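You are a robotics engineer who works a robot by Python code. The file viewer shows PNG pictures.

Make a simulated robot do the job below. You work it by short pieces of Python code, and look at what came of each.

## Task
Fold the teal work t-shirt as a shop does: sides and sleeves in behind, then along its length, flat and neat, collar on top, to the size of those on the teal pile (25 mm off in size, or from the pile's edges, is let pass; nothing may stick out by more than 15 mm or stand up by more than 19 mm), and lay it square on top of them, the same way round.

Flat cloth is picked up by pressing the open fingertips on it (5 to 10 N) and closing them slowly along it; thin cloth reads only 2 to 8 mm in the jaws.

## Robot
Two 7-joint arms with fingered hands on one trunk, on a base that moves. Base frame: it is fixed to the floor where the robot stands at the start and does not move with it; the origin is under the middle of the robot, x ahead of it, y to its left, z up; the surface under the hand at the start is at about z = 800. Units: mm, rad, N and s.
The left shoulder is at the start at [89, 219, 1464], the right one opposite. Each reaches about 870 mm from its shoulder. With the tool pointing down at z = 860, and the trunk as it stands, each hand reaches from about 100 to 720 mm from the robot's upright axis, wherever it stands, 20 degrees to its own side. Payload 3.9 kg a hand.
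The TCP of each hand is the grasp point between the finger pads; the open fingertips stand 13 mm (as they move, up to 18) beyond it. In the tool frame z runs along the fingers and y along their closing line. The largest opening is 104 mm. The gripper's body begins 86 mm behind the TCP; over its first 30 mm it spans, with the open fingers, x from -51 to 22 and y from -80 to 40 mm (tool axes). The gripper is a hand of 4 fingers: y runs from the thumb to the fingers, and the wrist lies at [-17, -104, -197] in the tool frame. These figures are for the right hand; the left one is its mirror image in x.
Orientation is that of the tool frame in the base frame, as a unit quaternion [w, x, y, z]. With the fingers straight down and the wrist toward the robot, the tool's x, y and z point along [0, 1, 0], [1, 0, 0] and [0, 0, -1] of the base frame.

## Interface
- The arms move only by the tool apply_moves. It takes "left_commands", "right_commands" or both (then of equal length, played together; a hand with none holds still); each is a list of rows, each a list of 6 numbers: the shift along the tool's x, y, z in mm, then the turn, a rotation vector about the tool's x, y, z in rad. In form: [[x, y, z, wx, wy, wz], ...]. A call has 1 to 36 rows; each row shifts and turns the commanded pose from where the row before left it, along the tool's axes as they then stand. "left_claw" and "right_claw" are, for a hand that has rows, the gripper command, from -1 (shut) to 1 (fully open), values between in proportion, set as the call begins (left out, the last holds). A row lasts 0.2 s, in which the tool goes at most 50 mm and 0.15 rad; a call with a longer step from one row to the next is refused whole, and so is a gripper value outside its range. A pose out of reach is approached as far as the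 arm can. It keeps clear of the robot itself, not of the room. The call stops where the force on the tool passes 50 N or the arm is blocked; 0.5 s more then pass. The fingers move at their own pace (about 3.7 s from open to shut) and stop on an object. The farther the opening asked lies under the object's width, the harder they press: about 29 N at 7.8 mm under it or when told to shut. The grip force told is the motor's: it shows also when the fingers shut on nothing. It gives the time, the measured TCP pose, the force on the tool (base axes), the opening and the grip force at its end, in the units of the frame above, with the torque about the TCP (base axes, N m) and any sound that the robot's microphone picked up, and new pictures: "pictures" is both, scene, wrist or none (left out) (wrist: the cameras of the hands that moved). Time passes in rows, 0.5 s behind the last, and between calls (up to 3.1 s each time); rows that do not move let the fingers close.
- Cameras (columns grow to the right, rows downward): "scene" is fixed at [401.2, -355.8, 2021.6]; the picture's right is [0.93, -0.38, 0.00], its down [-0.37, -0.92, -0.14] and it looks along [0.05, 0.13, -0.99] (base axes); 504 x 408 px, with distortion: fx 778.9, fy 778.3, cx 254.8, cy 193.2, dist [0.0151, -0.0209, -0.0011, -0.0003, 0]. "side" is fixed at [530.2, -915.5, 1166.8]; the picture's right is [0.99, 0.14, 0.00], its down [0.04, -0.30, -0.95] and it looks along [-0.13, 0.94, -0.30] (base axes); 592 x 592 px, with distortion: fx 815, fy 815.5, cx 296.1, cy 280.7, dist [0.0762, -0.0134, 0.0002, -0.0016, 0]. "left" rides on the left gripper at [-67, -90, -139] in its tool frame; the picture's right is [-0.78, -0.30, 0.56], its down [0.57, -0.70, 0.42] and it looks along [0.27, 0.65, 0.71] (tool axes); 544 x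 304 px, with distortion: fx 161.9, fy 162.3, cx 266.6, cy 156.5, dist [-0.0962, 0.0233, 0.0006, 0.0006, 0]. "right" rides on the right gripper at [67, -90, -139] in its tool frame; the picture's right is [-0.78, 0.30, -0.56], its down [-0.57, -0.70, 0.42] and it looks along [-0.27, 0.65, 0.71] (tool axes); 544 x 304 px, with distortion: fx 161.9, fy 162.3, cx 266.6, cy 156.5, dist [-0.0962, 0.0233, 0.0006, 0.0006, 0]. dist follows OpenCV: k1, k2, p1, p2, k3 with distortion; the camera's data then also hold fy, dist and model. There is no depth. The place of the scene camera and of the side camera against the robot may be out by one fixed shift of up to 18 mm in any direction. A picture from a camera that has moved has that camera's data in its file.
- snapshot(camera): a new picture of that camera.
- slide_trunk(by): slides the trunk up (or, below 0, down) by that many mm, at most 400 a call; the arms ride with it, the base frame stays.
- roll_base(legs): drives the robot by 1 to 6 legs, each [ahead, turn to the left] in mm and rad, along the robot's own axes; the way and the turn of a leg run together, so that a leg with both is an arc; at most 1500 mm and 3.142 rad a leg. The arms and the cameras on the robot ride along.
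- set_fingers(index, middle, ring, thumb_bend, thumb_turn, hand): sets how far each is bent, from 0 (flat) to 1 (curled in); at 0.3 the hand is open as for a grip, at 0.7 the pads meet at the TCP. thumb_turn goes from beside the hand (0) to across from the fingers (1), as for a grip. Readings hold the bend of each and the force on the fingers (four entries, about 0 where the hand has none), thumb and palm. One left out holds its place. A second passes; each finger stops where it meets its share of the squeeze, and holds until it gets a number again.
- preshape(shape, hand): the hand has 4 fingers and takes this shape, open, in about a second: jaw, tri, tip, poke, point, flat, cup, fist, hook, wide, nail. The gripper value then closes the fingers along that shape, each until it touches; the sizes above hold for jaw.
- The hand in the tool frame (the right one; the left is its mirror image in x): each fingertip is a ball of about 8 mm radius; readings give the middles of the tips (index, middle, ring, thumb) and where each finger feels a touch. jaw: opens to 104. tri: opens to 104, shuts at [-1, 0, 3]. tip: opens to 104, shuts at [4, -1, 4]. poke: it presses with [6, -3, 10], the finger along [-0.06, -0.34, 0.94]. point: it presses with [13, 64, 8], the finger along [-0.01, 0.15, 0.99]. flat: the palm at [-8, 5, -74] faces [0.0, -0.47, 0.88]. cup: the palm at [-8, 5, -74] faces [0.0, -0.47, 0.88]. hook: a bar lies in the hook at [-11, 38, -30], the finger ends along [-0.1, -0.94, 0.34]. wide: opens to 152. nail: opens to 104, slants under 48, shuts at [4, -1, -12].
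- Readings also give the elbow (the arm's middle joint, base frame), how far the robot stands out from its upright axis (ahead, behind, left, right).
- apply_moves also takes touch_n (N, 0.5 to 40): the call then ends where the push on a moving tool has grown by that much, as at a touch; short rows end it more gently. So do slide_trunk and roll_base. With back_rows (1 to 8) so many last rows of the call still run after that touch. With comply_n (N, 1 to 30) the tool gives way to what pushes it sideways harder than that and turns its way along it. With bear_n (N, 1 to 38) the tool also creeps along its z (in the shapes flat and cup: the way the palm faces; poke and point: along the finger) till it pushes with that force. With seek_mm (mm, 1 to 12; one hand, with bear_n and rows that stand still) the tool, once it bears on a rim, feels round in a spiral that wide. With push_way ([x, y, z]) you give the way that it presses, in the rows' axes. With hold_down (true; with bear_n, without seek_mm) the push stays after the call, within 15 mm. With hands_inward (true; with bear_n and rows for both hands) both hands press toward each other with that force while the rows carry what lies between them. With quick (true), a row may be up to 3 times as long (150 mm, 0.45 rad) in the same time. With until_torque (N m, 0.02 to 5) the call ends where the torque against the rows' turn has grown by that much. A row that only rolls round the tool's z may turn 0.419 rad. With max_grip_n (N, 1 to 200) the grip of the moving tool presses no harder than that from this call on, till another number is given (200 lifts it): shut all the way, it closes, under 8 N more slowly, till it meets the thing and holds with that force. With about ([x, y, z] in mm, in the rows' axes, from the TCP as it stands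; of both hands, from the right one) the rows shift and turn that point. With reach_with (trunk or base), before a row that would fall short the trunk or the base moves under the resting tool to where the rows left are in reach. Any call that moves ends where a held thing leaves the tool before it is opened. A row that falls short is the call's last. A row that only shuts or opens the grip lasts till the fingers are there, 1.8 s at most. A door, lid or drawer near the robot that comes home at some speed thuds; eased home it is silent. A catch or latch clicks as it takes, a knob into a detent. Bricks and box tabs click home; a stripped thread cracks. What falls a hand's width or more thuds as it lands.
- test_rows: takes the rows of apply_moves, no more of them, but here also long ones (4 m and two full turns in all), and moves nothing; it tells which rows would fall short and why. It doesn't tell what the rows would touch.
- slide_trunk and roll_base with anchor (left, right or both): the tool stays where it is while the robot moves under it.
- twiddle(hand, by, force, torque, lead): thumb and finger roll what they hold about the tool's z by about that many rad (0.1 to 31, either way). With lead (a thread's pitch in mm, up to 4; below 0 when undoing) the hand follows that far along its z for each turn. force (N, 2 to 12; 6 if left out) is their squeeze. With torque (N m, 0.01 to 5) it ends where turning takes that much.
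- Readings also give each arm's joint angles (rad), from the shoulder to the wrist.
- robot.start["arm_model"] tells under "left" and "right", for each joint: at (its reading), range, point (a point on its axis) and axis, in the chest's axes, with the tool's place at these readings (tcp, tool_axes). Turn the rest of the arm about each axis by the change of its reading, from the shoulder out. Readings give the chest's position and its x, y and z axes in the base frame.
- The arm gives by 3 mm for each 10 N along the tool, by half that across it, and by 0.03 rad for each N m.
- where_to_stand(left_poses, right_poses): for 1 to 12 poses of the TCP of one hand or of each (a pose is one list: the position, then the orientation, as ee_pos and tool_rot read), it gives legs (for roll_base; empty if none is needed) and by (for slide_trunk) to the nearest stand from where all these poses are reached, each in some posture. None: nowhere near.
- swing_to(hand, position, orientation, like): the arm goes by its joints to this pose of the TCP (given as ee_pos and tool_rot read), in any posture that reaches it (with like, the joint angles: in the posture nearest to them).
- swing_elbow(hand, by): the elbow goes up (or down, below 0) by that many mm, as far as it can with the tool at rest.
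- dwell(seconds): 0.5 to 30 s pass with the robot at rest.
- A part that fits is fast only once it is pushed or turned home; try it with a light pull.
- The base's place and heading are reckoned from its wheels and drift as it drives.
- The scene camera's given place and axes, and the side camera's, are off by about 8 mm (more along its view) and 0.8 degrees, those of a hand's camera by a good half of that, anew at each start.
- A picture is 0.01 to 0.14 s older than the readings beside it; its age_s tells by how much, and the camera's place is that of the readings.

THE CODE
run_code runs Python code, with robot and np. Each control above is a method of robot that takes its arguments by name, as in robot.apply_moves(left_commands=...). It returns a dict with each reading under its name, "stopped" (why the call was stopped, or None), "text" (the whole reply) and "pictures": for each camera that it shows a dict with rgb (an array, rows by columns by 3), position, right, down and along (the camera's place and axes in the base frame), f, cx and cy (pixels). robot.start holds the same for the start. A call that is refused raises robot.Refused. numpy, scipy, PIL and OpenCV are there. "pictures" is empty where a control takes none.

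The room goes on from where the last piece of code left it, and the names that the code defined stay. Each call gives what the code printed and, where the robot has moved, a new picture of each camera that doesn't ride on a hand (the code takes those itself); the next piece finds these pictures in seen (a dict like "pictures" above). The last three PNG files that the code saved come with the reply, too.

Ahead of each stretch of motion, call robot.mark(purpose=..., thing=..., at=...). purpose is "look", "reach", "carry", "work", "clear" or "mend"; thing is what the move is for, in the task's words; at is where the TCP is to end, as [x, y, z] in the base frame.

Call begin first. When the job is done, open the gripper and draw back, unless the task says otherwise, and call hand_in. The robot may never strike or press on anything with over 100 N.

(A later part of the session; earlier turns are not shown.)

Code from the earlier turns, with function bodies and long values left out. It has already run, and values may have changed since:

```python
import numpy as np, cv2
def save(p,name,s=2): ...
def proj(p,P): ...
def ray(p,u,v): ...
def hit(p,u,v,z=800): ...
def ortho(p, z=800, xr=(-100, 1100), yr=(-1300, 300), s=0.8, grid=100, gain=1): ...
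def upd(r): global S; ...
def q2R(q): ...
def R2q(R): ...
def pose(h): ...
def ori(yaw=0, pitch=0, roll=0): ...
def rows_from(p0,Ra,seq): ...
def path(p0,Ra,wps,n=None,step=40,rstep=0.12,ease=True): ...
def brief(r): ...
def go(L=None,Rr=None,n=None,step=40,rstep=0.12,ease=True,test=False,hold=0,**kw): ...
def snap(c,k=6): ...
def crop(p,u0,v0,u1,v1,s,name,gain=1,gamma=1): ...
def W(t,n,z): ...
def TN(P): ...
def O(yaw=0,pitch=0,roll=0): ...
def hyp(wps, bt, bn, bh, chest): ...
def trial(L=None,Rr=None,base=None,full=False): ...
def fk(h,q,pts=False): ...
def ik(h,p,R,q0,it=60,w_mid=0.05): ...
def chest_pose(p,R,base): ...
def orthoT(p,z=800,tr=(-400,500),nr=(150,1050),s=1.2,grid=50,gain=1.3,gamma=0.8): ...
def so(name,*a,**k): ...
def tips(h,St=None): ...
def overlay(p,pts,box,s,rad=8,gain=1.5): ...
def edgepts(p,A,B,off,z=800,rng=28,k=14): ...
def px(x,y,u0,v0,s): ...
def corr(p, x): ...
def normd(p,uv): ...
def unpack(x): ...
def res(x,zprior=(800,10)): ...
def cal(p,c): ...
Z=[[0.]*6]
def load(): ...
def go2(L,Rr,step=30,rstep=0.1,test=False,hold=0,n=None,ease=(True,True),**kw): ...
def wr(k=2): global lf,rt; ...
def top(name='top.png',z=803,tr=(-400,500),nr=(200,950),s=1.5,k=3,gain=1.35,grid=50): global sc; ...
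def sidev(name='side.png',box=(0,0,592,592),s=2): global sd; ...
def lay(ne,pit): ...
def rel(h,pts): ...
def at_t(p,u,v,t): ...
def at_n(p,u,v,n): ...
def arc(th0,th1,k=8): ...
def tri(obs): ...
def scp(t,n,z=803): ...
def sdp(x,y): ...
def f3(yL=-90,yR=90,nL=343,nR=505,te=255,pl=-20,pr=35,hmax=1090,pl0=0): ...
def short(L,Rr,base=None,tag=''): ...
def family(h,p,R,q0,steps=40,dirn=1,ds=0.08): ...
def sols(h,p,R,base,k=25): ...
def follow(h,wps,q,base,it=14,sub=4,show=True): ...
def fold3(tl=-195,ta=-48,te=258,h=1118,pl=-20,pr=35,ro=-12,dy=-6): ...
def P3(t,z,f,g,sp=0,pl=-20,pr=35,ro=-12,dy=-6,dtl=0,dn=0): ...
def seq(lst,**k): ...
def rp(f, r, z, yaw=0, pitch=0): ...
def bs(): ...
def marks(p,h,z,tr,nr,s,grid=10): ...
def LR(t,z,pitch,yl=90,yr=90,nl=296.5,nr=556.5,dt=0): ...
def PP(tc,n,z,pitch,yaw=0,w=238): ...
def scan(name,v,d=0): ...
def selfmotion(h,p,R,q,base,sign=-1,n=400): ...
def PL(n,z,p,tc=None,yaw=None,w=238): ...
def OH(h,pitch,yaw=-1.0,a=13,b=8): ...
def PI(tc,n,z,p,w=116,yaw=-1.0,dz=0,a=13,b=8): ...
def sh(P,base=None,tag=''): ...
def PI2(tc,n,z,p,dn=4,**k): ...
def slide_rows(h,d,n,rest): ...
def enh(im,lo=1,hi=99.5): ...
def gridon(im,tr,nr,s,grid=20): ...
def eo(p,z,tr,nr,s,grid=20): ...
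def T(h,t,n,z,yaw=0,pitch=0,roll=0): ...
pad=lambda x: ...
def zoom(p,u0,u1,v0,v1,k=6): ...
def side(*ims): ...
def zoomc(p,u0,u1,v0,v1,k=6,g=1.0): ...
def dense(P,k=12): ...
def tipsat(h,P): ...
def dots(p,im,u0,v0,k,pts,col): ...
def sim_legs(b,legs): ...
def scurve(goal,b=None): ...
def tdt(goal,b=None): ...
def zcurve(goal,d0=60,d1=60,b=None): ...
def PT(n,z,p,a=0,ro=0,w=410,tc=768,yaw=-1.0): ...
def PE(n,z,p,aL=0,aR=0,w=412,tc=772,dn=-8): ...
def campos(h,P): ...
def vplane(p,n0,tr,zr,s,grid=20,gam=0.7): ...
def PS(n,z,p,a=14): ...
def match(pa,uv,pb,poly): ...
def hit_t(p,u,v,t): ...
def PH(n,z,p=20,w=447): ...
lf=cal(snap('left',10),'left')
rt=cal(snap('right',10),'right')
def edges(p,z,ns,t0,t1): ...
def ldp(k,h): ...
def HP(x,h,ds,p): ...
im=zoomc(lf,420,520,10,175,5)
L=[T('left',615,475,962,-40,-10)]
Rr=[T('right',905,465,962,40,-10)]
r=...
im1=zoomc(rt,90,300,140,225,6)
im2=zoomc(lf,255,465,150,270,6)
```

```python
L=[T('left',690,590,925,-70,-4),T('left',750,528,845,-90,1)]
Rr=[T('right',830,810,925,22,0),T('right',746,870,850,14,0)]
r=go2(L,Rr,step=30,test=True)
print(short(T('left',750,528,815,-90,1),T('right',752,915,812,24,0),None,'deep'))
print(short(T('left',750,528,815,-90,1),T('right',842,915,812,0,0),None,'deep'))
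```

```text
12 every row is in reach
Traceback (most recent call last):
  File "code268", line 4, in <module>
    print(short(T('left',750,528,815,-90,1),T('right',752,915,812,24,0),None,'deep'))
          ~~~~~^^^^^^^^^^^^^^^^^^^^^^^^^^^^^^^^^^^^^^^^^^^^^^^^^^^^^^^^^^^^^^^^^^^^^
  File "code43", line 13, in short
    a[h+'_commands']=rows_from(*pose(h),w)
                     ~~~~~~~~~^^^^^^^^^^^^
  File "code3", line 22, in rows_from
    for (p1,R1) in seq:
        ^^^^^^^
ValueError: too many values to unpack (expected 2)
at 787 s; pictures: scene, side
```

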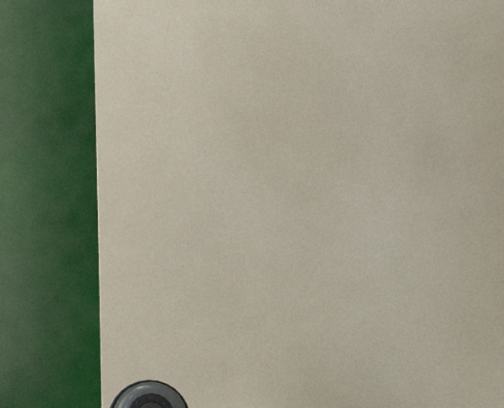

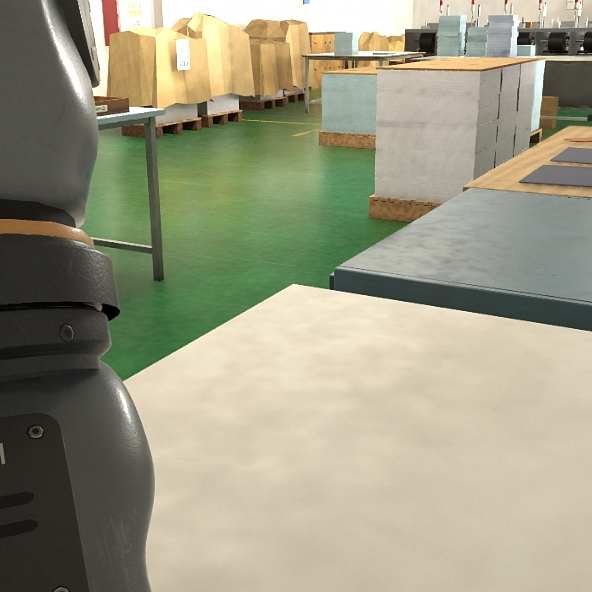

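```python
short([T('left',750,528,812,-90,1)],[T('right',752,915,805,24,0)],None,'deep')
short([T('left',750,528,812,-90,1)],[T('right',842,915,805,0,0)],None,'deep')
short([T('left',750,528,812,-90,1)],[T('right',752,915,805,24,12)],None,'deep p12')
```

```text
deep None every row is in reach
deep None every row is in reach
deep p12 None every row is in reach
at 787 s; pictures: scene, side
```

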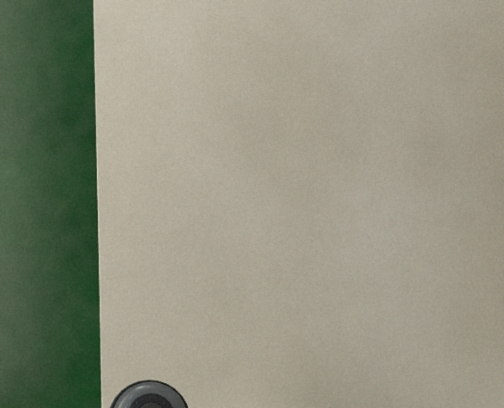

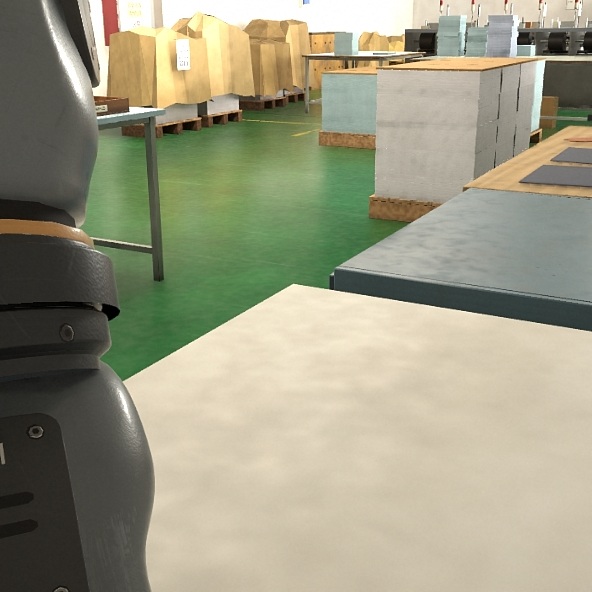

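```python
robot.mark(purpose='reach',thing='underarms and left flap corner of the t-shirt',at=list(W(746,870,830)))
L=[T('left',690,600,925,-70,-4),T('left',750,528,842,-90,1)]
Rr=[T('right',830,805,925,22,-3),T('right',746,866,850,14,0)]
go2(L,Rr,step=28,left_claw=0.55,right_claw=-1,hold=1)
wr(2)
save(marks(lf,'left',806,(600,900),(440,760),3,grid=20),'a.png',1)
save(eo(rt,806,(600,950),(680,980),3,grid=20),'b.png',1)
print([TN(x).round(0) for x in tips('left')],[TN(x).round(0) for x in tips('right')])
```

```text
rows 12 stopped None t 790.2
left TN [749.6 529.5 840.9] F [ 0.2 -0.6 -0.5] M [-59.9  10.4   0. ] cop y None cop x None tips z [838.1 837.6 842.1 837.3] w 80.0 [0.1, 0.0, 0.0, 0.0, 0.0, 0.0]
right TN [746.9 867.3 848.5] F [0.5 0.1 0.2] M [ -6.5 -69.5  30.4] cop y None cop x None tips z [844.3 845.1 847.7 847.3] w 0.0 [0.1, 0.0, 0.0, 0.0, 0.1, 0.0]
[array([797., 518., 838.]), array([797., 541., 838.]), array([796., 564., 842.]), array([700., 529., 837.])] [array([739., 871., 844.]), array([757., 873., 845.]), array([774., 879., 848.]), array([749., 861., 847.])]
at 790 s; pictures: scene, side, wrists.png, a.png, b.png
```

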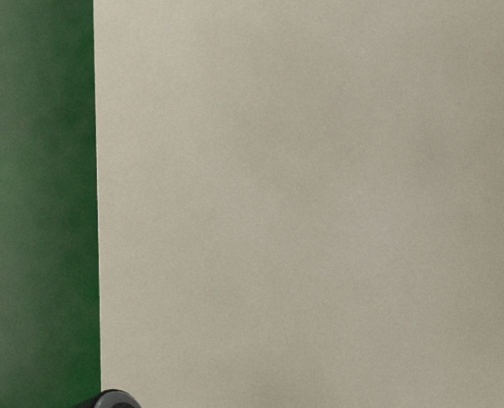

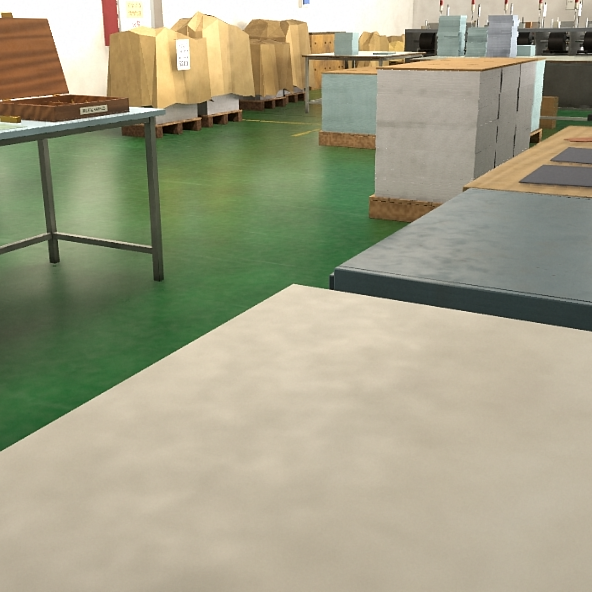

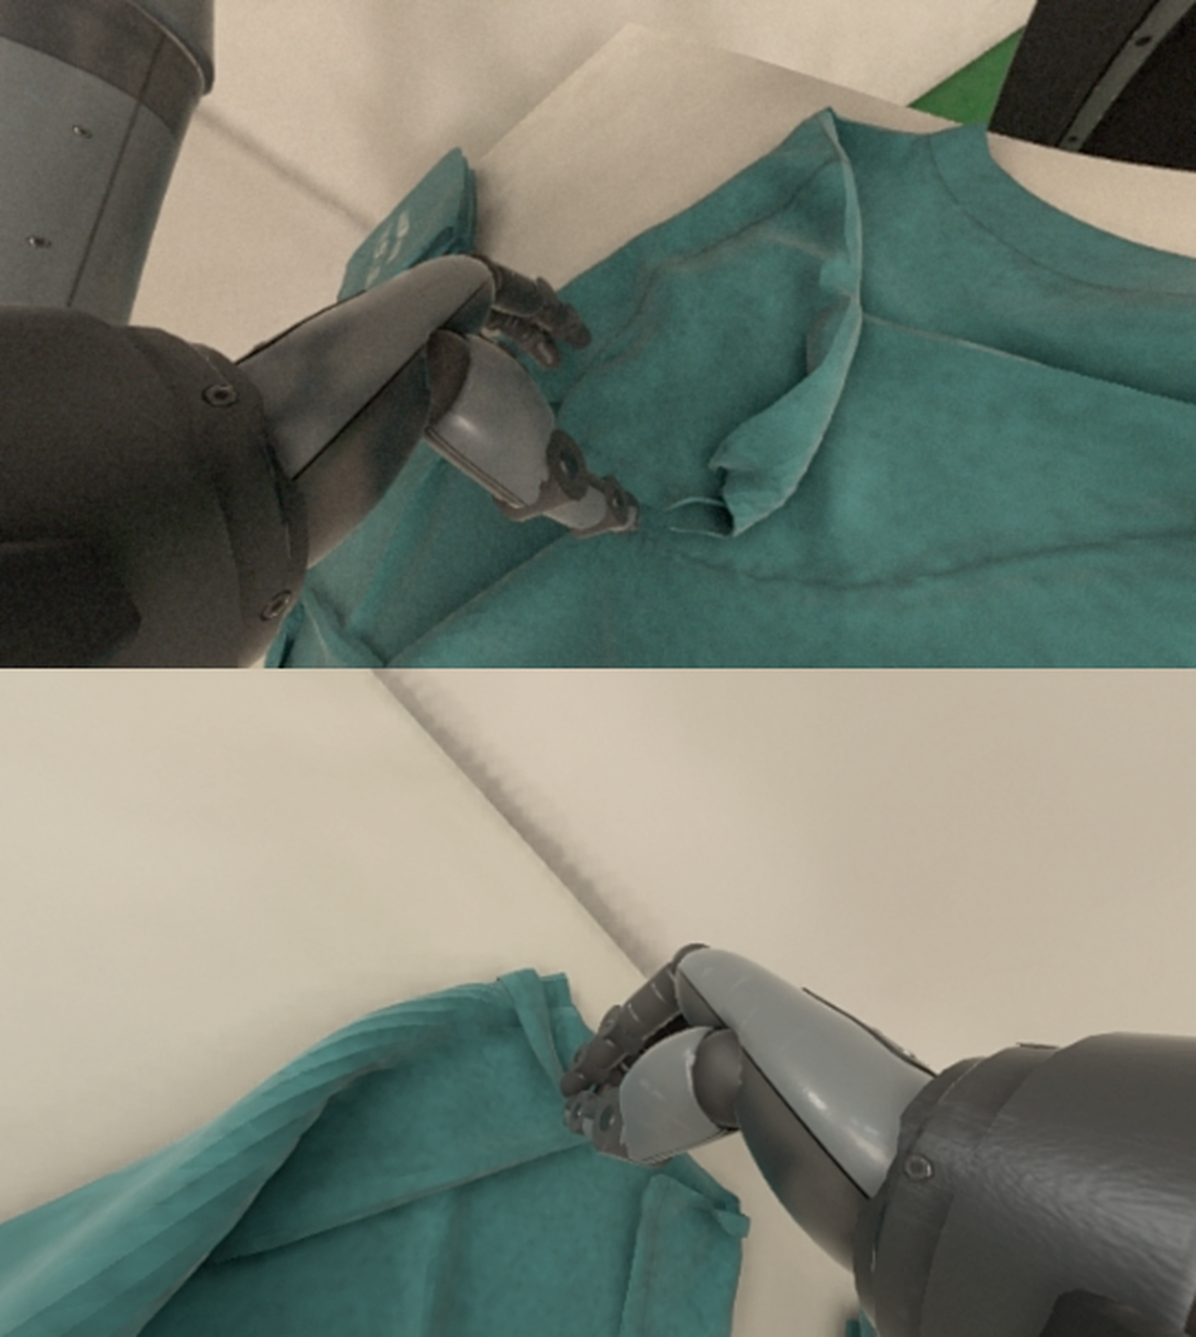

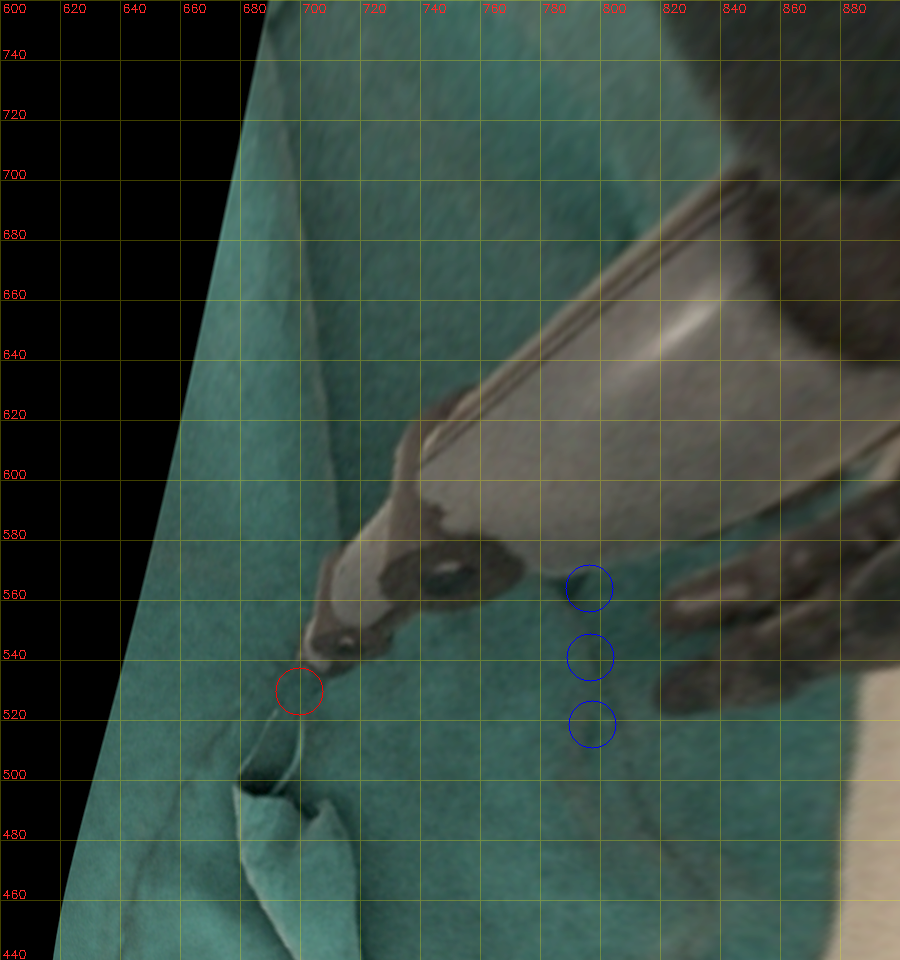

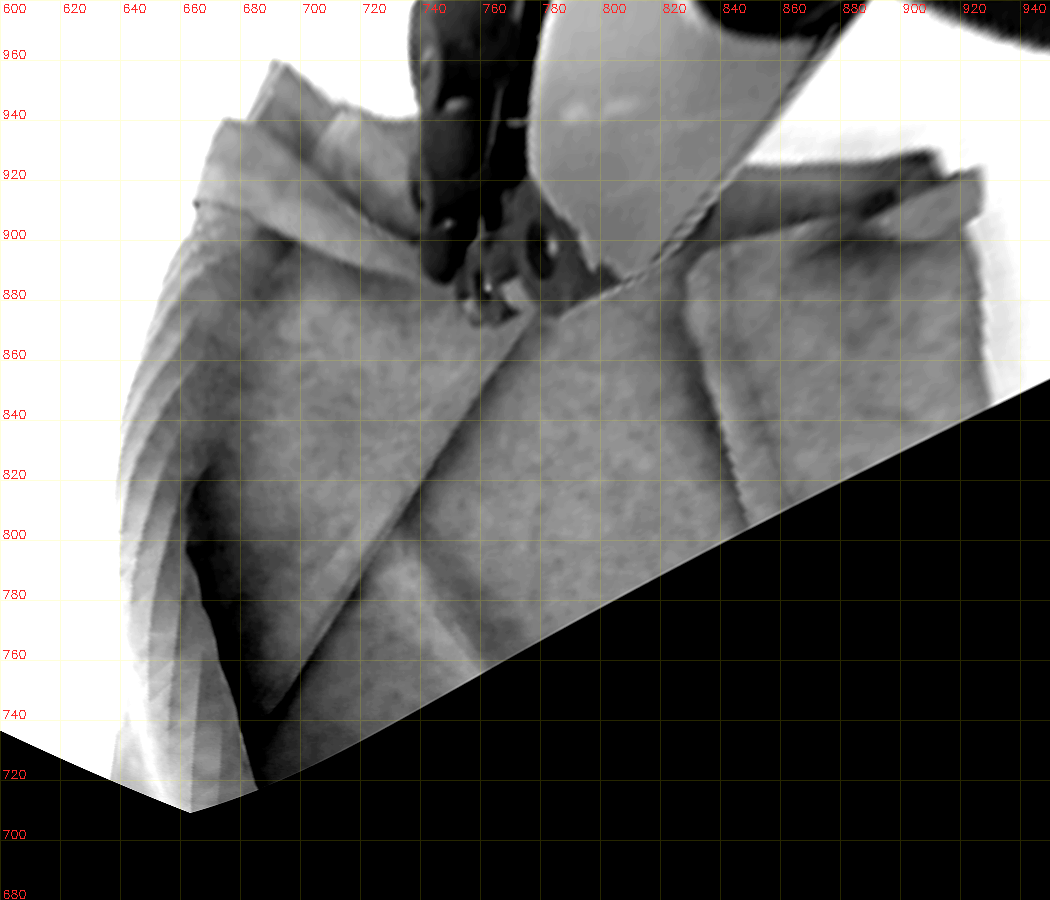

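```python
robot.mark(purpose='work',thing='left side flap of the t-shirt',at=list(W(752,905,818)))
go2([T('left',750,531,826,-90,1)],[T('right',744,867,826,14,0)],step=10)
r=upd(robot.apply_moves(left_commands=Z*6,bear_n=10,hold_down=True));load()
r=upd(robot.apply_moves(right_commands=Z*4,bear_n=3.5));load()
v=pose('right')[1].inv().apply(W(8,38,0)-W(0,0,0))/6
rows=[list(v)+[0,0,-0.03]]*6+Z
r=upd(robot.apply_moves(right_commands=rows,bear_n=3.5));print(r['stopped']);load()
wr(2)
save(eo(rt,806,(600,950),(680,980),3,grid=20),'b.png',1)
```

```text
rows 5 stopped None t 791.7
left TN [750.5 530.8 826.4] F [ 0.1 -0.8 -0.2] M [-113.7    8.8   10.2] cop y None cop x None tips z [824.  823.4 827.8 822.5] w 80.0 [0.0, 0.0, 0.1, 0.0, 0.0, 0.0]
right TN [743.7 867.1 826.2] F [0.9 0.1 0. ] M [   7.7 -121.6   49.7] cop y None cop x None tips z [821.8 823.4 826.2 825.8] w 0.0 [0.1, 0.1, 0.0, 0.0, 0.0, 0.1]
left TN [751.6 530.9 814. ] F [-0.3 -0.4 -9.6] M [313.6  14.9 -19. ] cop y -32.6 cop x 1.5 tips z [811.2 810.7 815.2 811. ] w 80.0 [0.1, 0.0, 0.1, 0.1, 0.0, 0.0]
right TN [743.6 866.7 826.3] F [0.8 0.1 0. ] M [   7.7 -121.5   39.7] cop y None cop x None tips z [821.9 822.3 826.3 824.4] w 0.0 [0.1, 0.1, 0.1, 0.0, 0.0, 0.1]
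left TN [750.8 531.2 814.6] F [ -0.3  -2.8 -11. ] M [358.   20.1 -19. ] cop y -32.4 cop x 1.8 tips z [810.4 811.2 815.5 810.5] w 79.0 [0.0, 0.1, 0.0, 0.1, 0.1, 0.1]
right TN [743.4 866.  820.6] F [0.2 0.5 0. ] M [ 67.6 -27.   -0.1] cop y None cop x None tips z [816.2 816.6 820.6 818.7] w 0.0 [0.0, 0.0, 0.0, 0.0, 0.0, 0.0]
None
left TN [751.4 530.9 814.1] F [ 0.4 -0.7 -9. ] M [225.5  36.  -18.5] cop y -25.0 cop x 4.0 tips z [809.8 811.1 814.9 810.9] w 75.8 [0.0, 0.1, 0.0, 0.0, 0.0, 0.0]
right TN [748.8 904.5 813.7] F [ 0.8 -0.8 -1.9] M [ 33.9 -47.5  19.9] cop y -17.8 cop x -25.0 tips z [809.3 809.8 813.8 811.8] w 0.0 [0.0, 0.0, 0.0, 0.0, 0.1, 0.0]
at 797 s; pictures: scene, side, wrists.png, b.png
```

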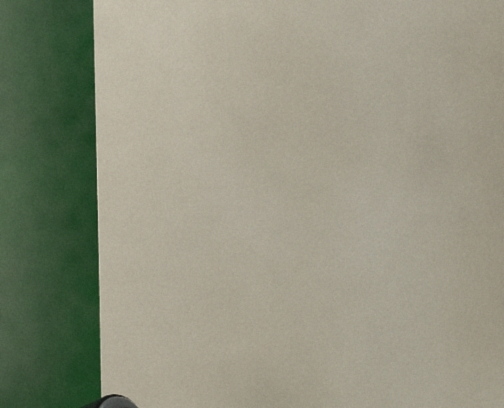

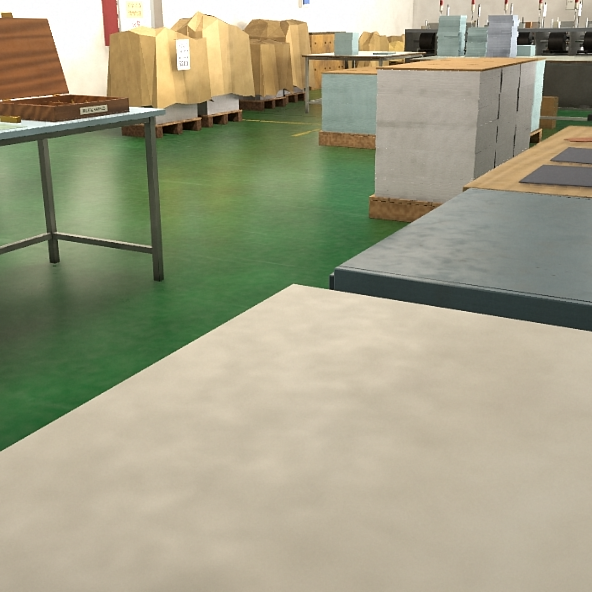

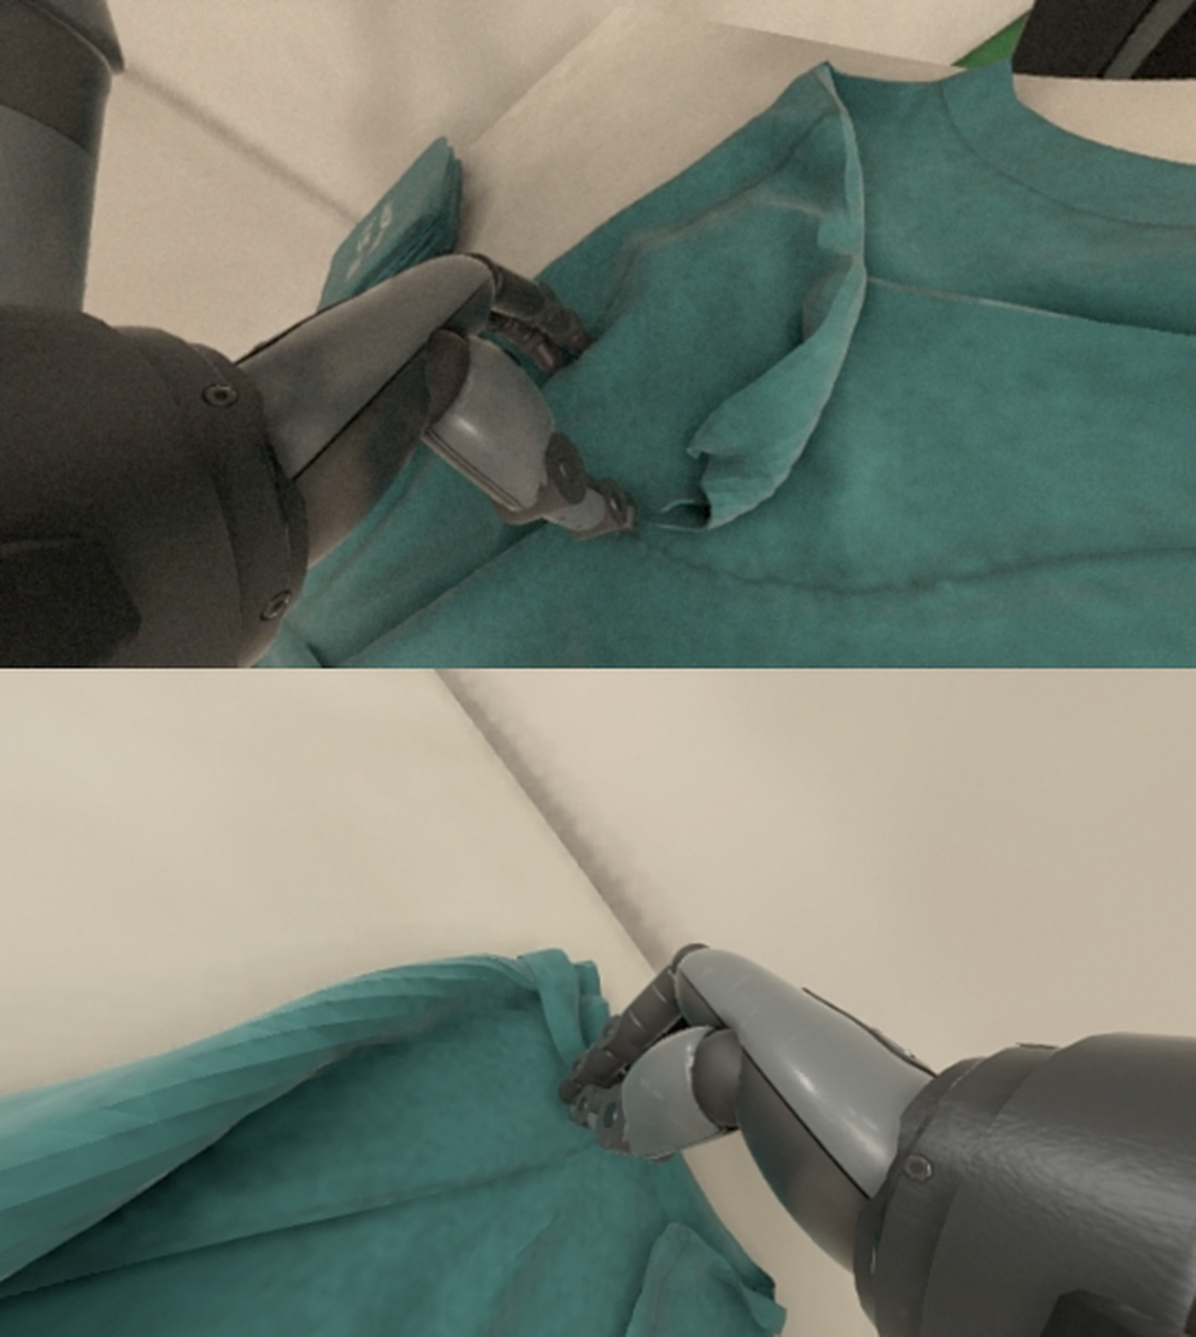

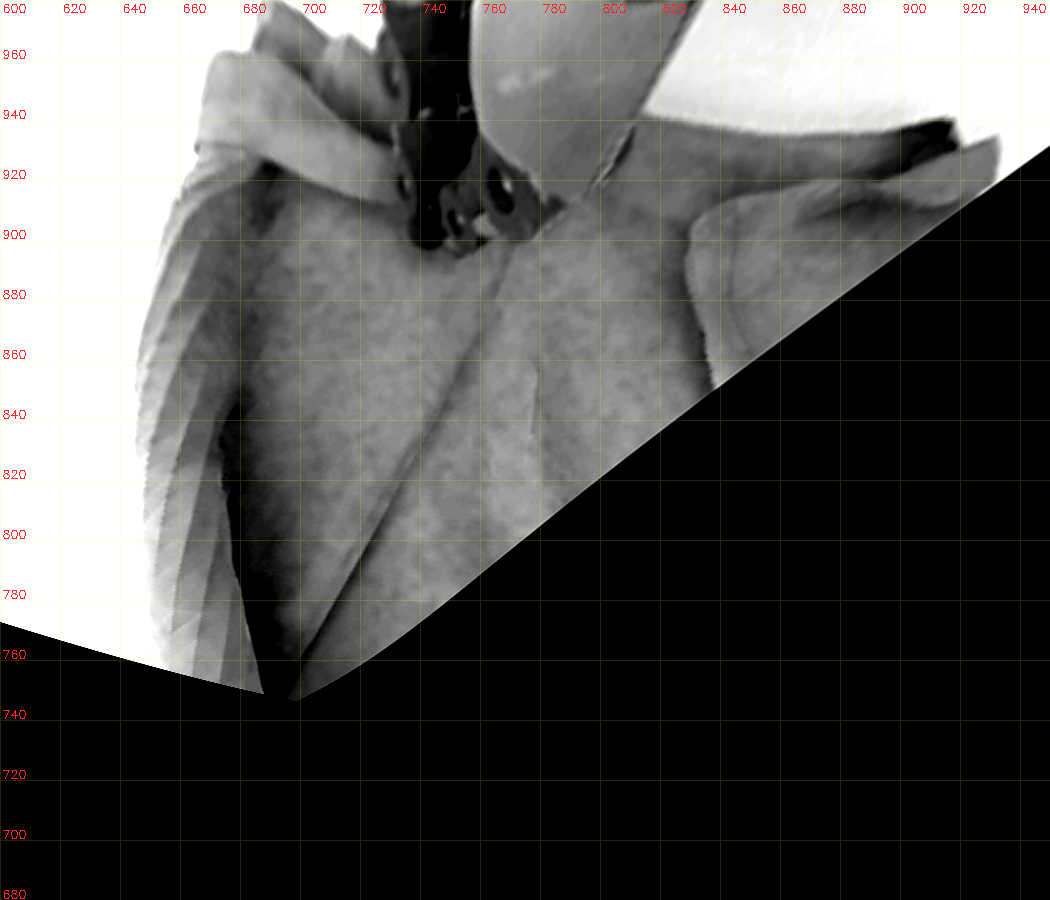

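```python
v=pose('right')[1].inv().apply(W(10,28,0)-W(0,0,0))/6
rows=Z*2+[list(v)+[0,0,-0.02]]*6+Z
r=upd(robot.apply_moves(right_commands=rows,bear_n=3.5));print(r['stopped']);load()
wr(2)
save(eo(rt,806,(600,950),(720,1020),3,grid=20),'b.png',1)
```

```text
None
left TN [751.4 530.6 814.1] F [ 1.1 -1.1 -8.8] M [222.1  26.4  -9.5] cop y -25.2 cop x 3.0 tips z [809.9 811.1 814.8 810.9] w 75.8 [0.1, 0.1, 0.0, 0.1, 0.0, 0.0]
right TN [756.4 933.1 814.3] F [ 2.3 -2.  -4.1] M [ 61.  -49.   19.5] cop y -14.8 cop x -11.9 tips z [809.9 811.1 814.4 812.4] w 0.0 [0.0, 0.0, 0.1, 0.1, 0.1, 0.1]
at 800 s; pictures: scene, side, wrists.png, b.png
```

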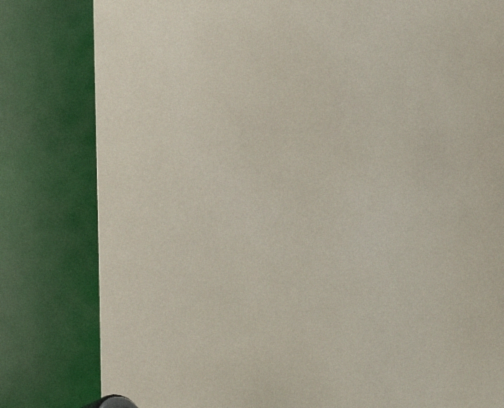

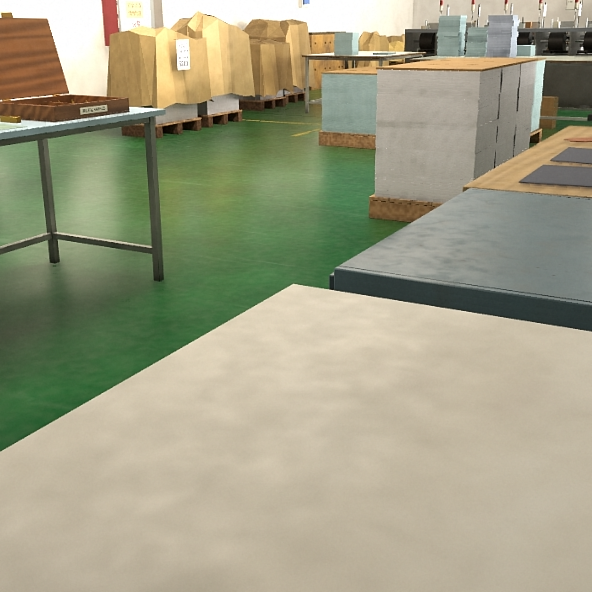

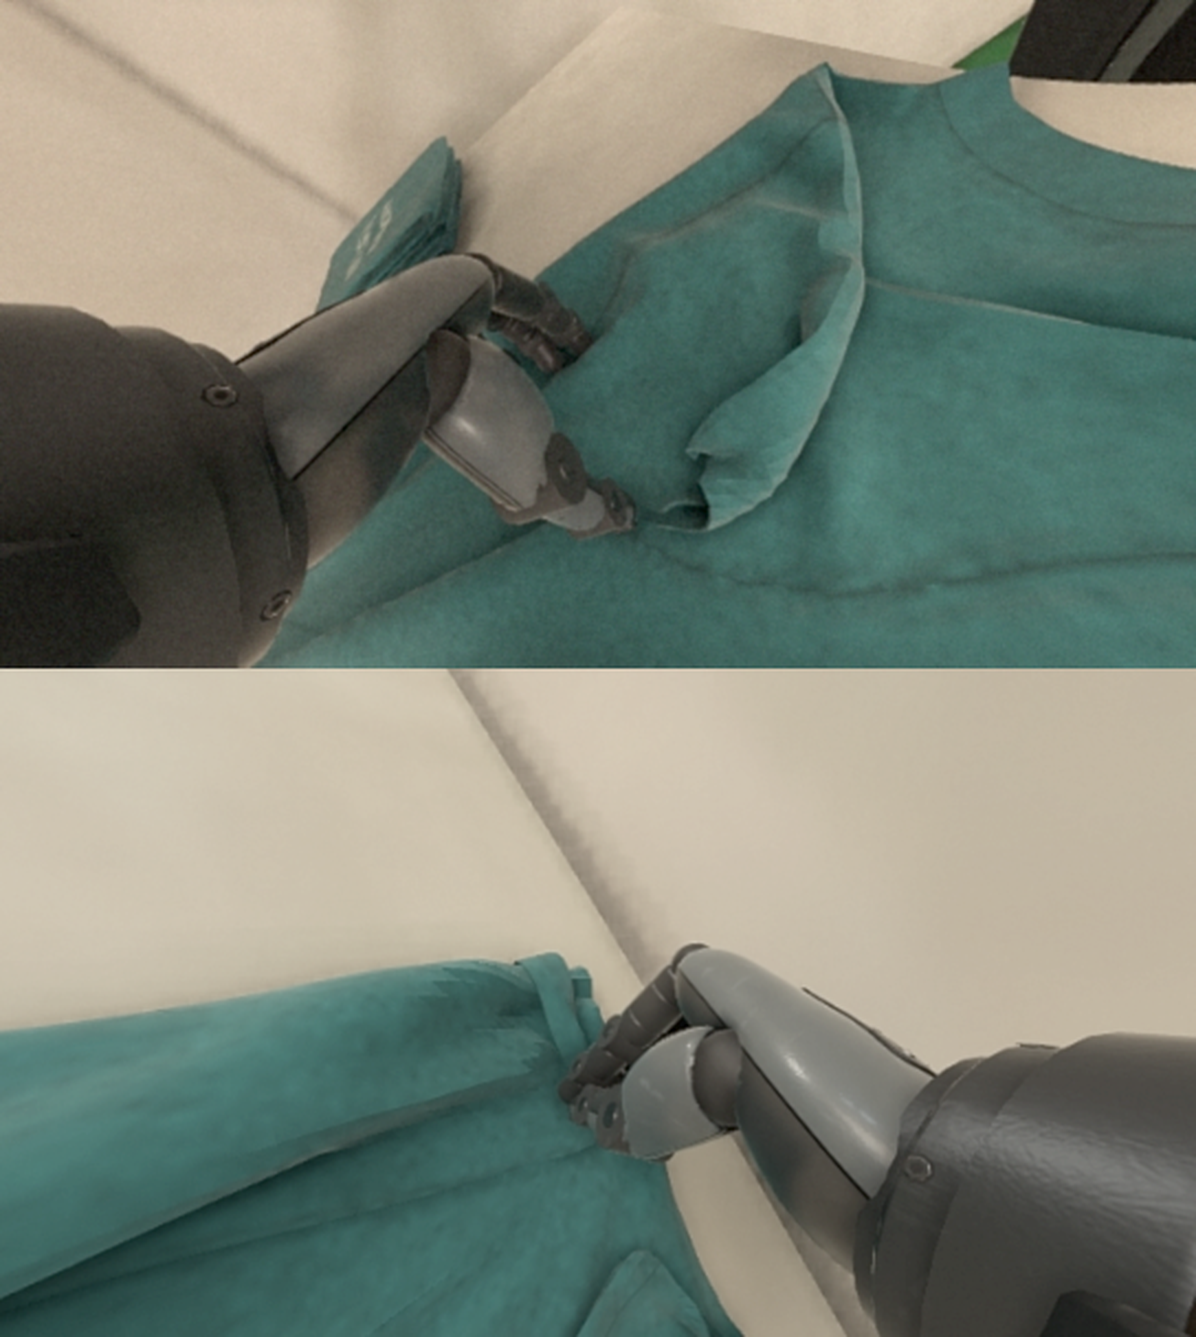

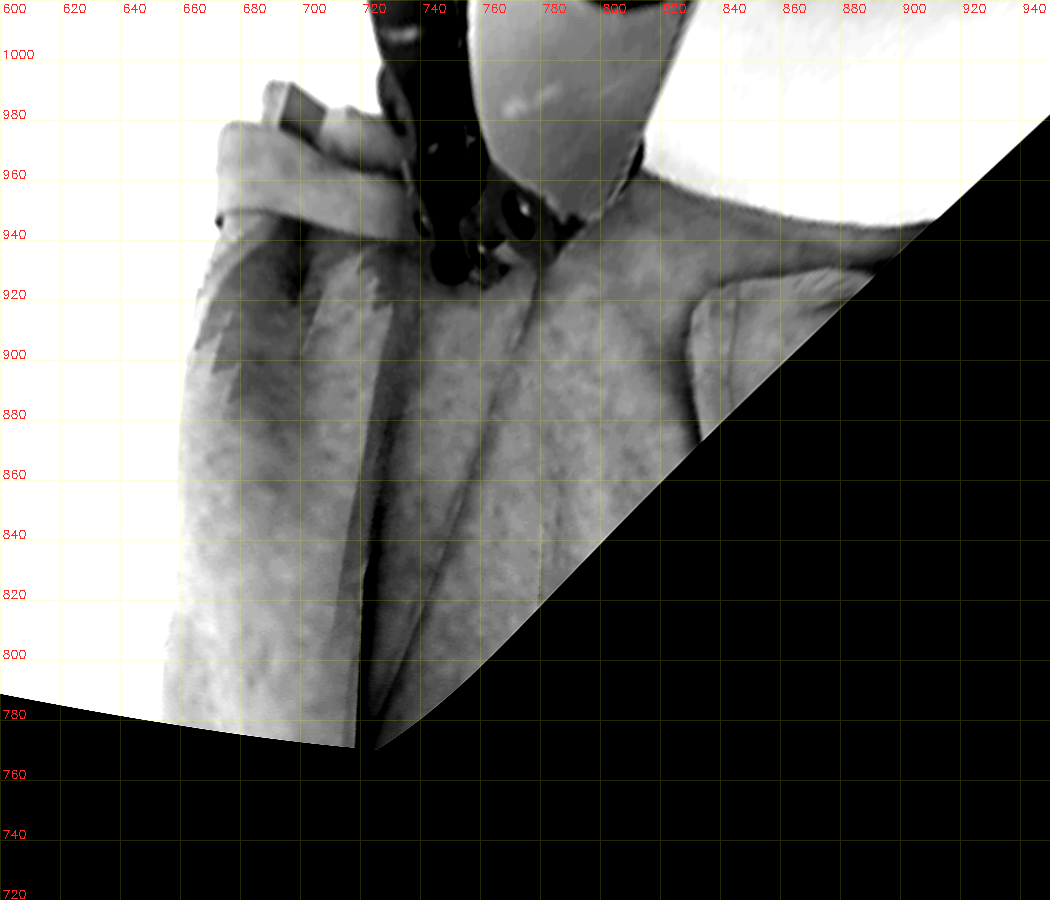

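```python
go(Rr=[T('right',760,926,832,28,0),T('right',781,914,832,22,0)],step=12,hold=1)
rt=cal(snap('right',2),'right')
save(marks(rt,'right',806,(600,950),(720,1020),3,grid=20),'a.png',1)
save(eo(rt,806,(600,950),(720,1020),3,grid=20),'b.png',1);load()
```

```text
stopped: None
left pos [ 249.6 -885.4  814. ] F [0.6, 0.5, 9.5] w 75.8 gf 0.9
right pos [  600.9 -1042.    830.8] F [0.1, 0.2, 0.0] w 0.0 gf 2.8
base [-66.3, -813.1, -0.382] chest [-64.0, -817.1, 1251.1] t 801.8
left TN [751.3 530.8 814. ] F [ 0.4 -0.6 -9.5] M [252.9  -6.1  -0.6] cop y -26.6 cop x -0.6 tips z [809.8 810.8 814.5 810.3] w 75.8 [0.0, 0.1, 0.0, 0.0, 0.0, 0.0]
right TN [781.6 914.3 830.8] F [ 0.2  0.1 -0. ] M [ 21.4 -29.1   9.9] cop y None cop x None tips z [826.  827.  830.9 829.6] w 0.0 [0.1, 0.0, 0.0, 0.0, 0.0, 0.0]
at 802 s; pictures: scene, side, a.png, b.png
```

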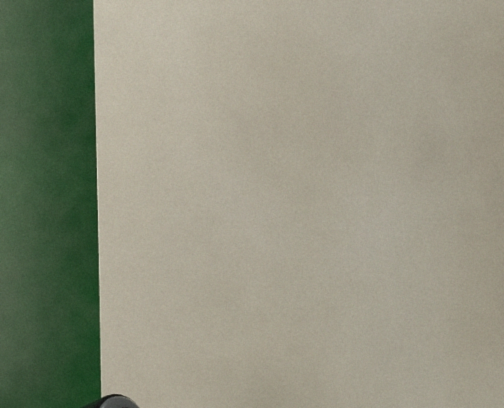

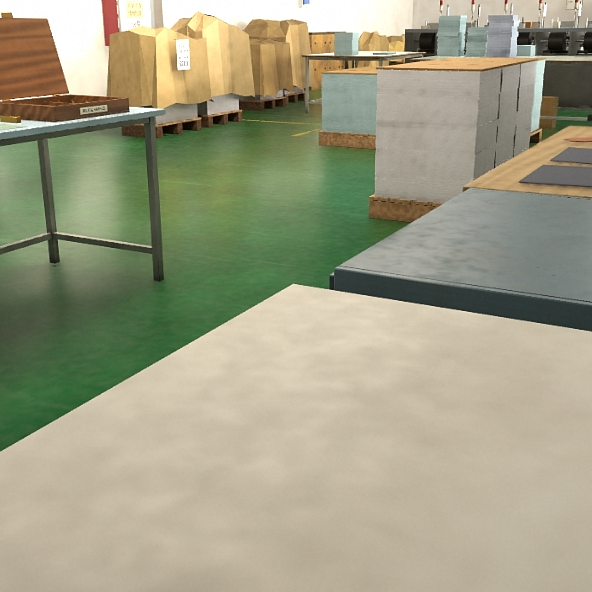

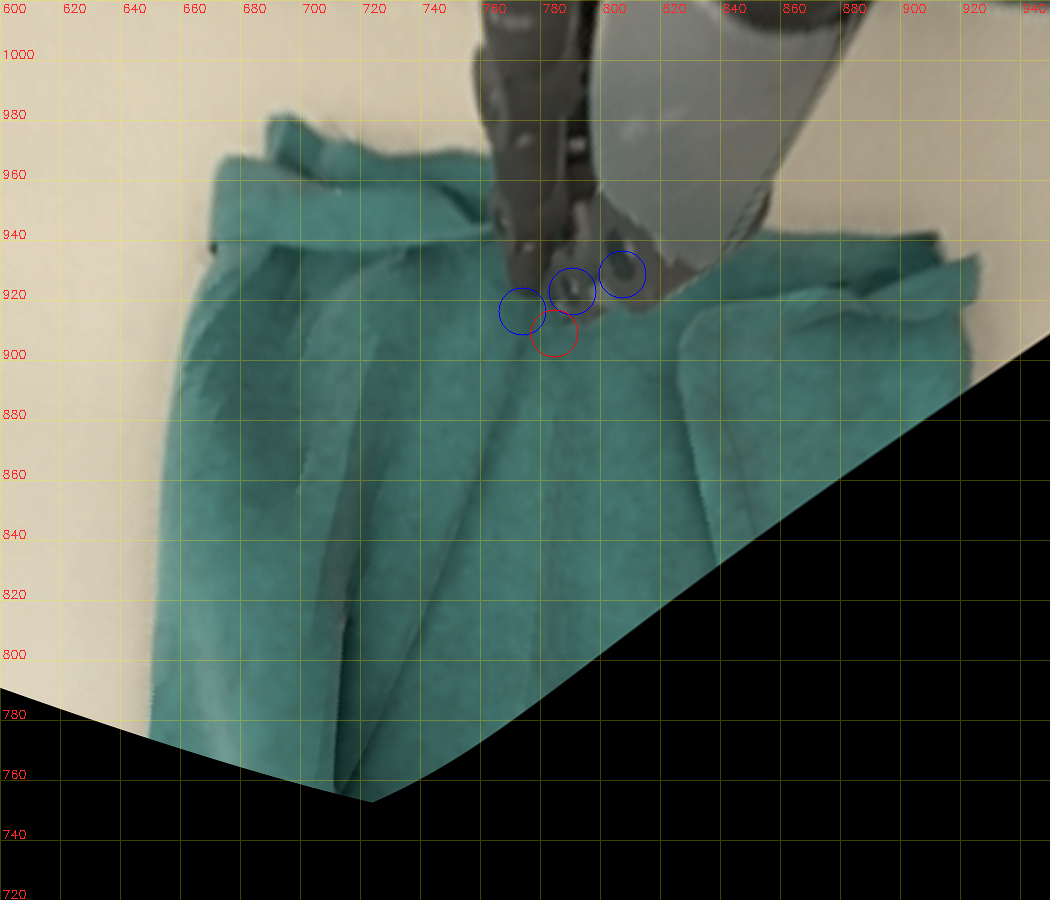

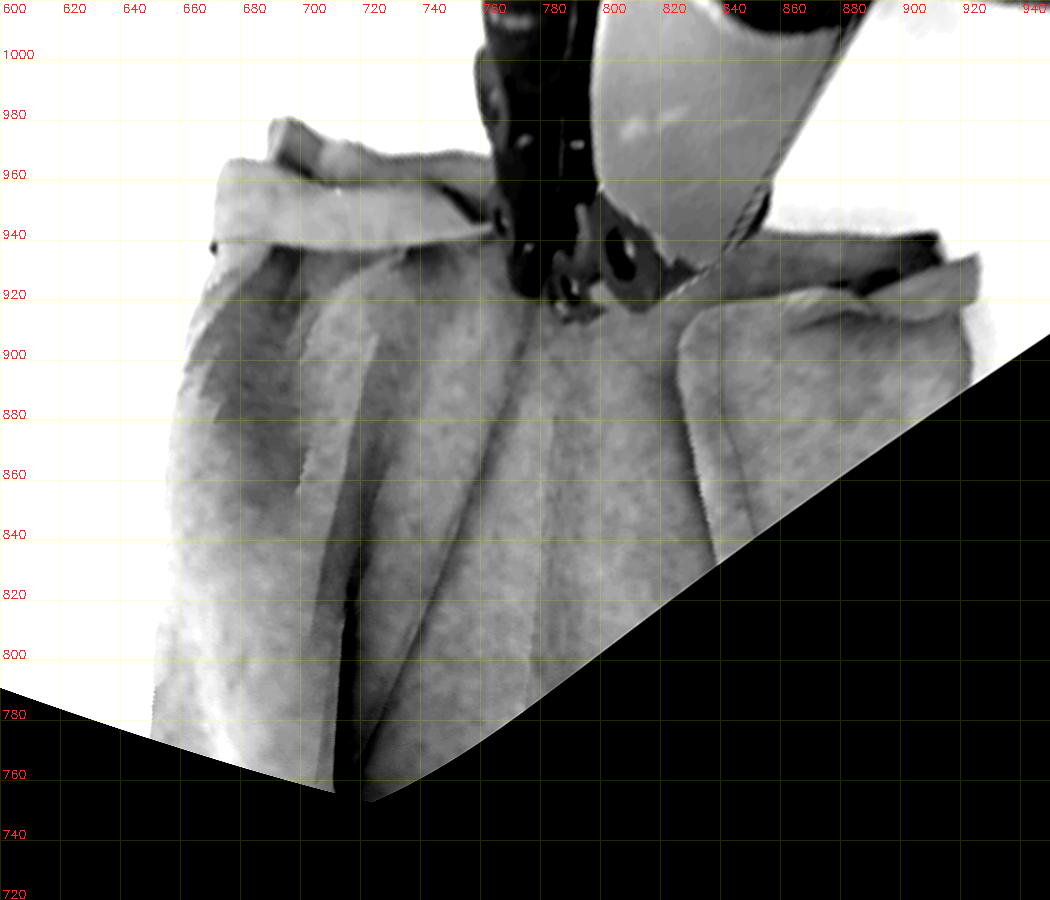

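```python
go(Rr=[T('right',776,918,817,22,0,-8)],step=8)
r=upd(robot.apply_moves(right_commands=Z*4,bear_n=3.5));load()
v=pose('right')[1].inv().apply(W(5,32,0)-W(0,0,0))/7
rows=[list(v)+[0,0,0]]*7+Z
r=upd(robot.apply_moves(right_commands=rows,bear_n=3.5));print(r['stopped']);load()
wr(2)
save(eo(rt,806,(600,950),(720,1020),3,grid=20),'b.png',1)
```

```text
stopped: None
left pos [ 249.6 -885.4  814. ] F [0.3, 0.3, 9.7] w 75.8 gf 0.3
right pos [  607.  -1037.6   816.8] F [0.1, 0.6, -0.2] w 0.0 gf 28.6
base [-66.3, -813.1, -0.382] chest [-63.9, -817.0, 1251.1] t 803.1
left TN [751.2 530.7 814. ] F [ 0.6 -0.6 -9.6] M [256.3   3.3  -0.4] cop y -26.7 cop x 0.3 tips z [809.8 810.8 814.5 810.3] w 75.8 [0.0, 0.0, 0.0, 0.1, 0.0, 0.0]
right TN [776.  918.4 813.7] F [ 0.5  0.2 -3.1] M [ -35.8 -132.    65.5] cop y 11.6 cop x -42.7 tips z [809.7 810.9 816.6 813.3] w 0.0 [0.0, 0.1, 0.1, 0.0, 0.1, 0.0]
None
left TN [751.  530.5 814.2] F [ 1.3 -0.1 -7.8] M [206.6  42.4  10.5] cop y -26.5 cop x 5.4 tips z [809.9 811.1 814.8 810.5] w 75.8 [0.0, 0.0, 0.0, 0.0, 0.0, 0.1]
right TN [780.5 947.9 815.6] F [ 0.6 -0.4 -3.1] M [ 19.7 -29.1 -12.9] cop y -6.3 cop x -9.3 tips z [812.9 812.9 818.6 815.2] w 0.0 [0.0, 0.1, 0.1, 0.1, 0.0, 0.1]
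at 809 s; pictures: scene, side, wrists.png, b.png
```

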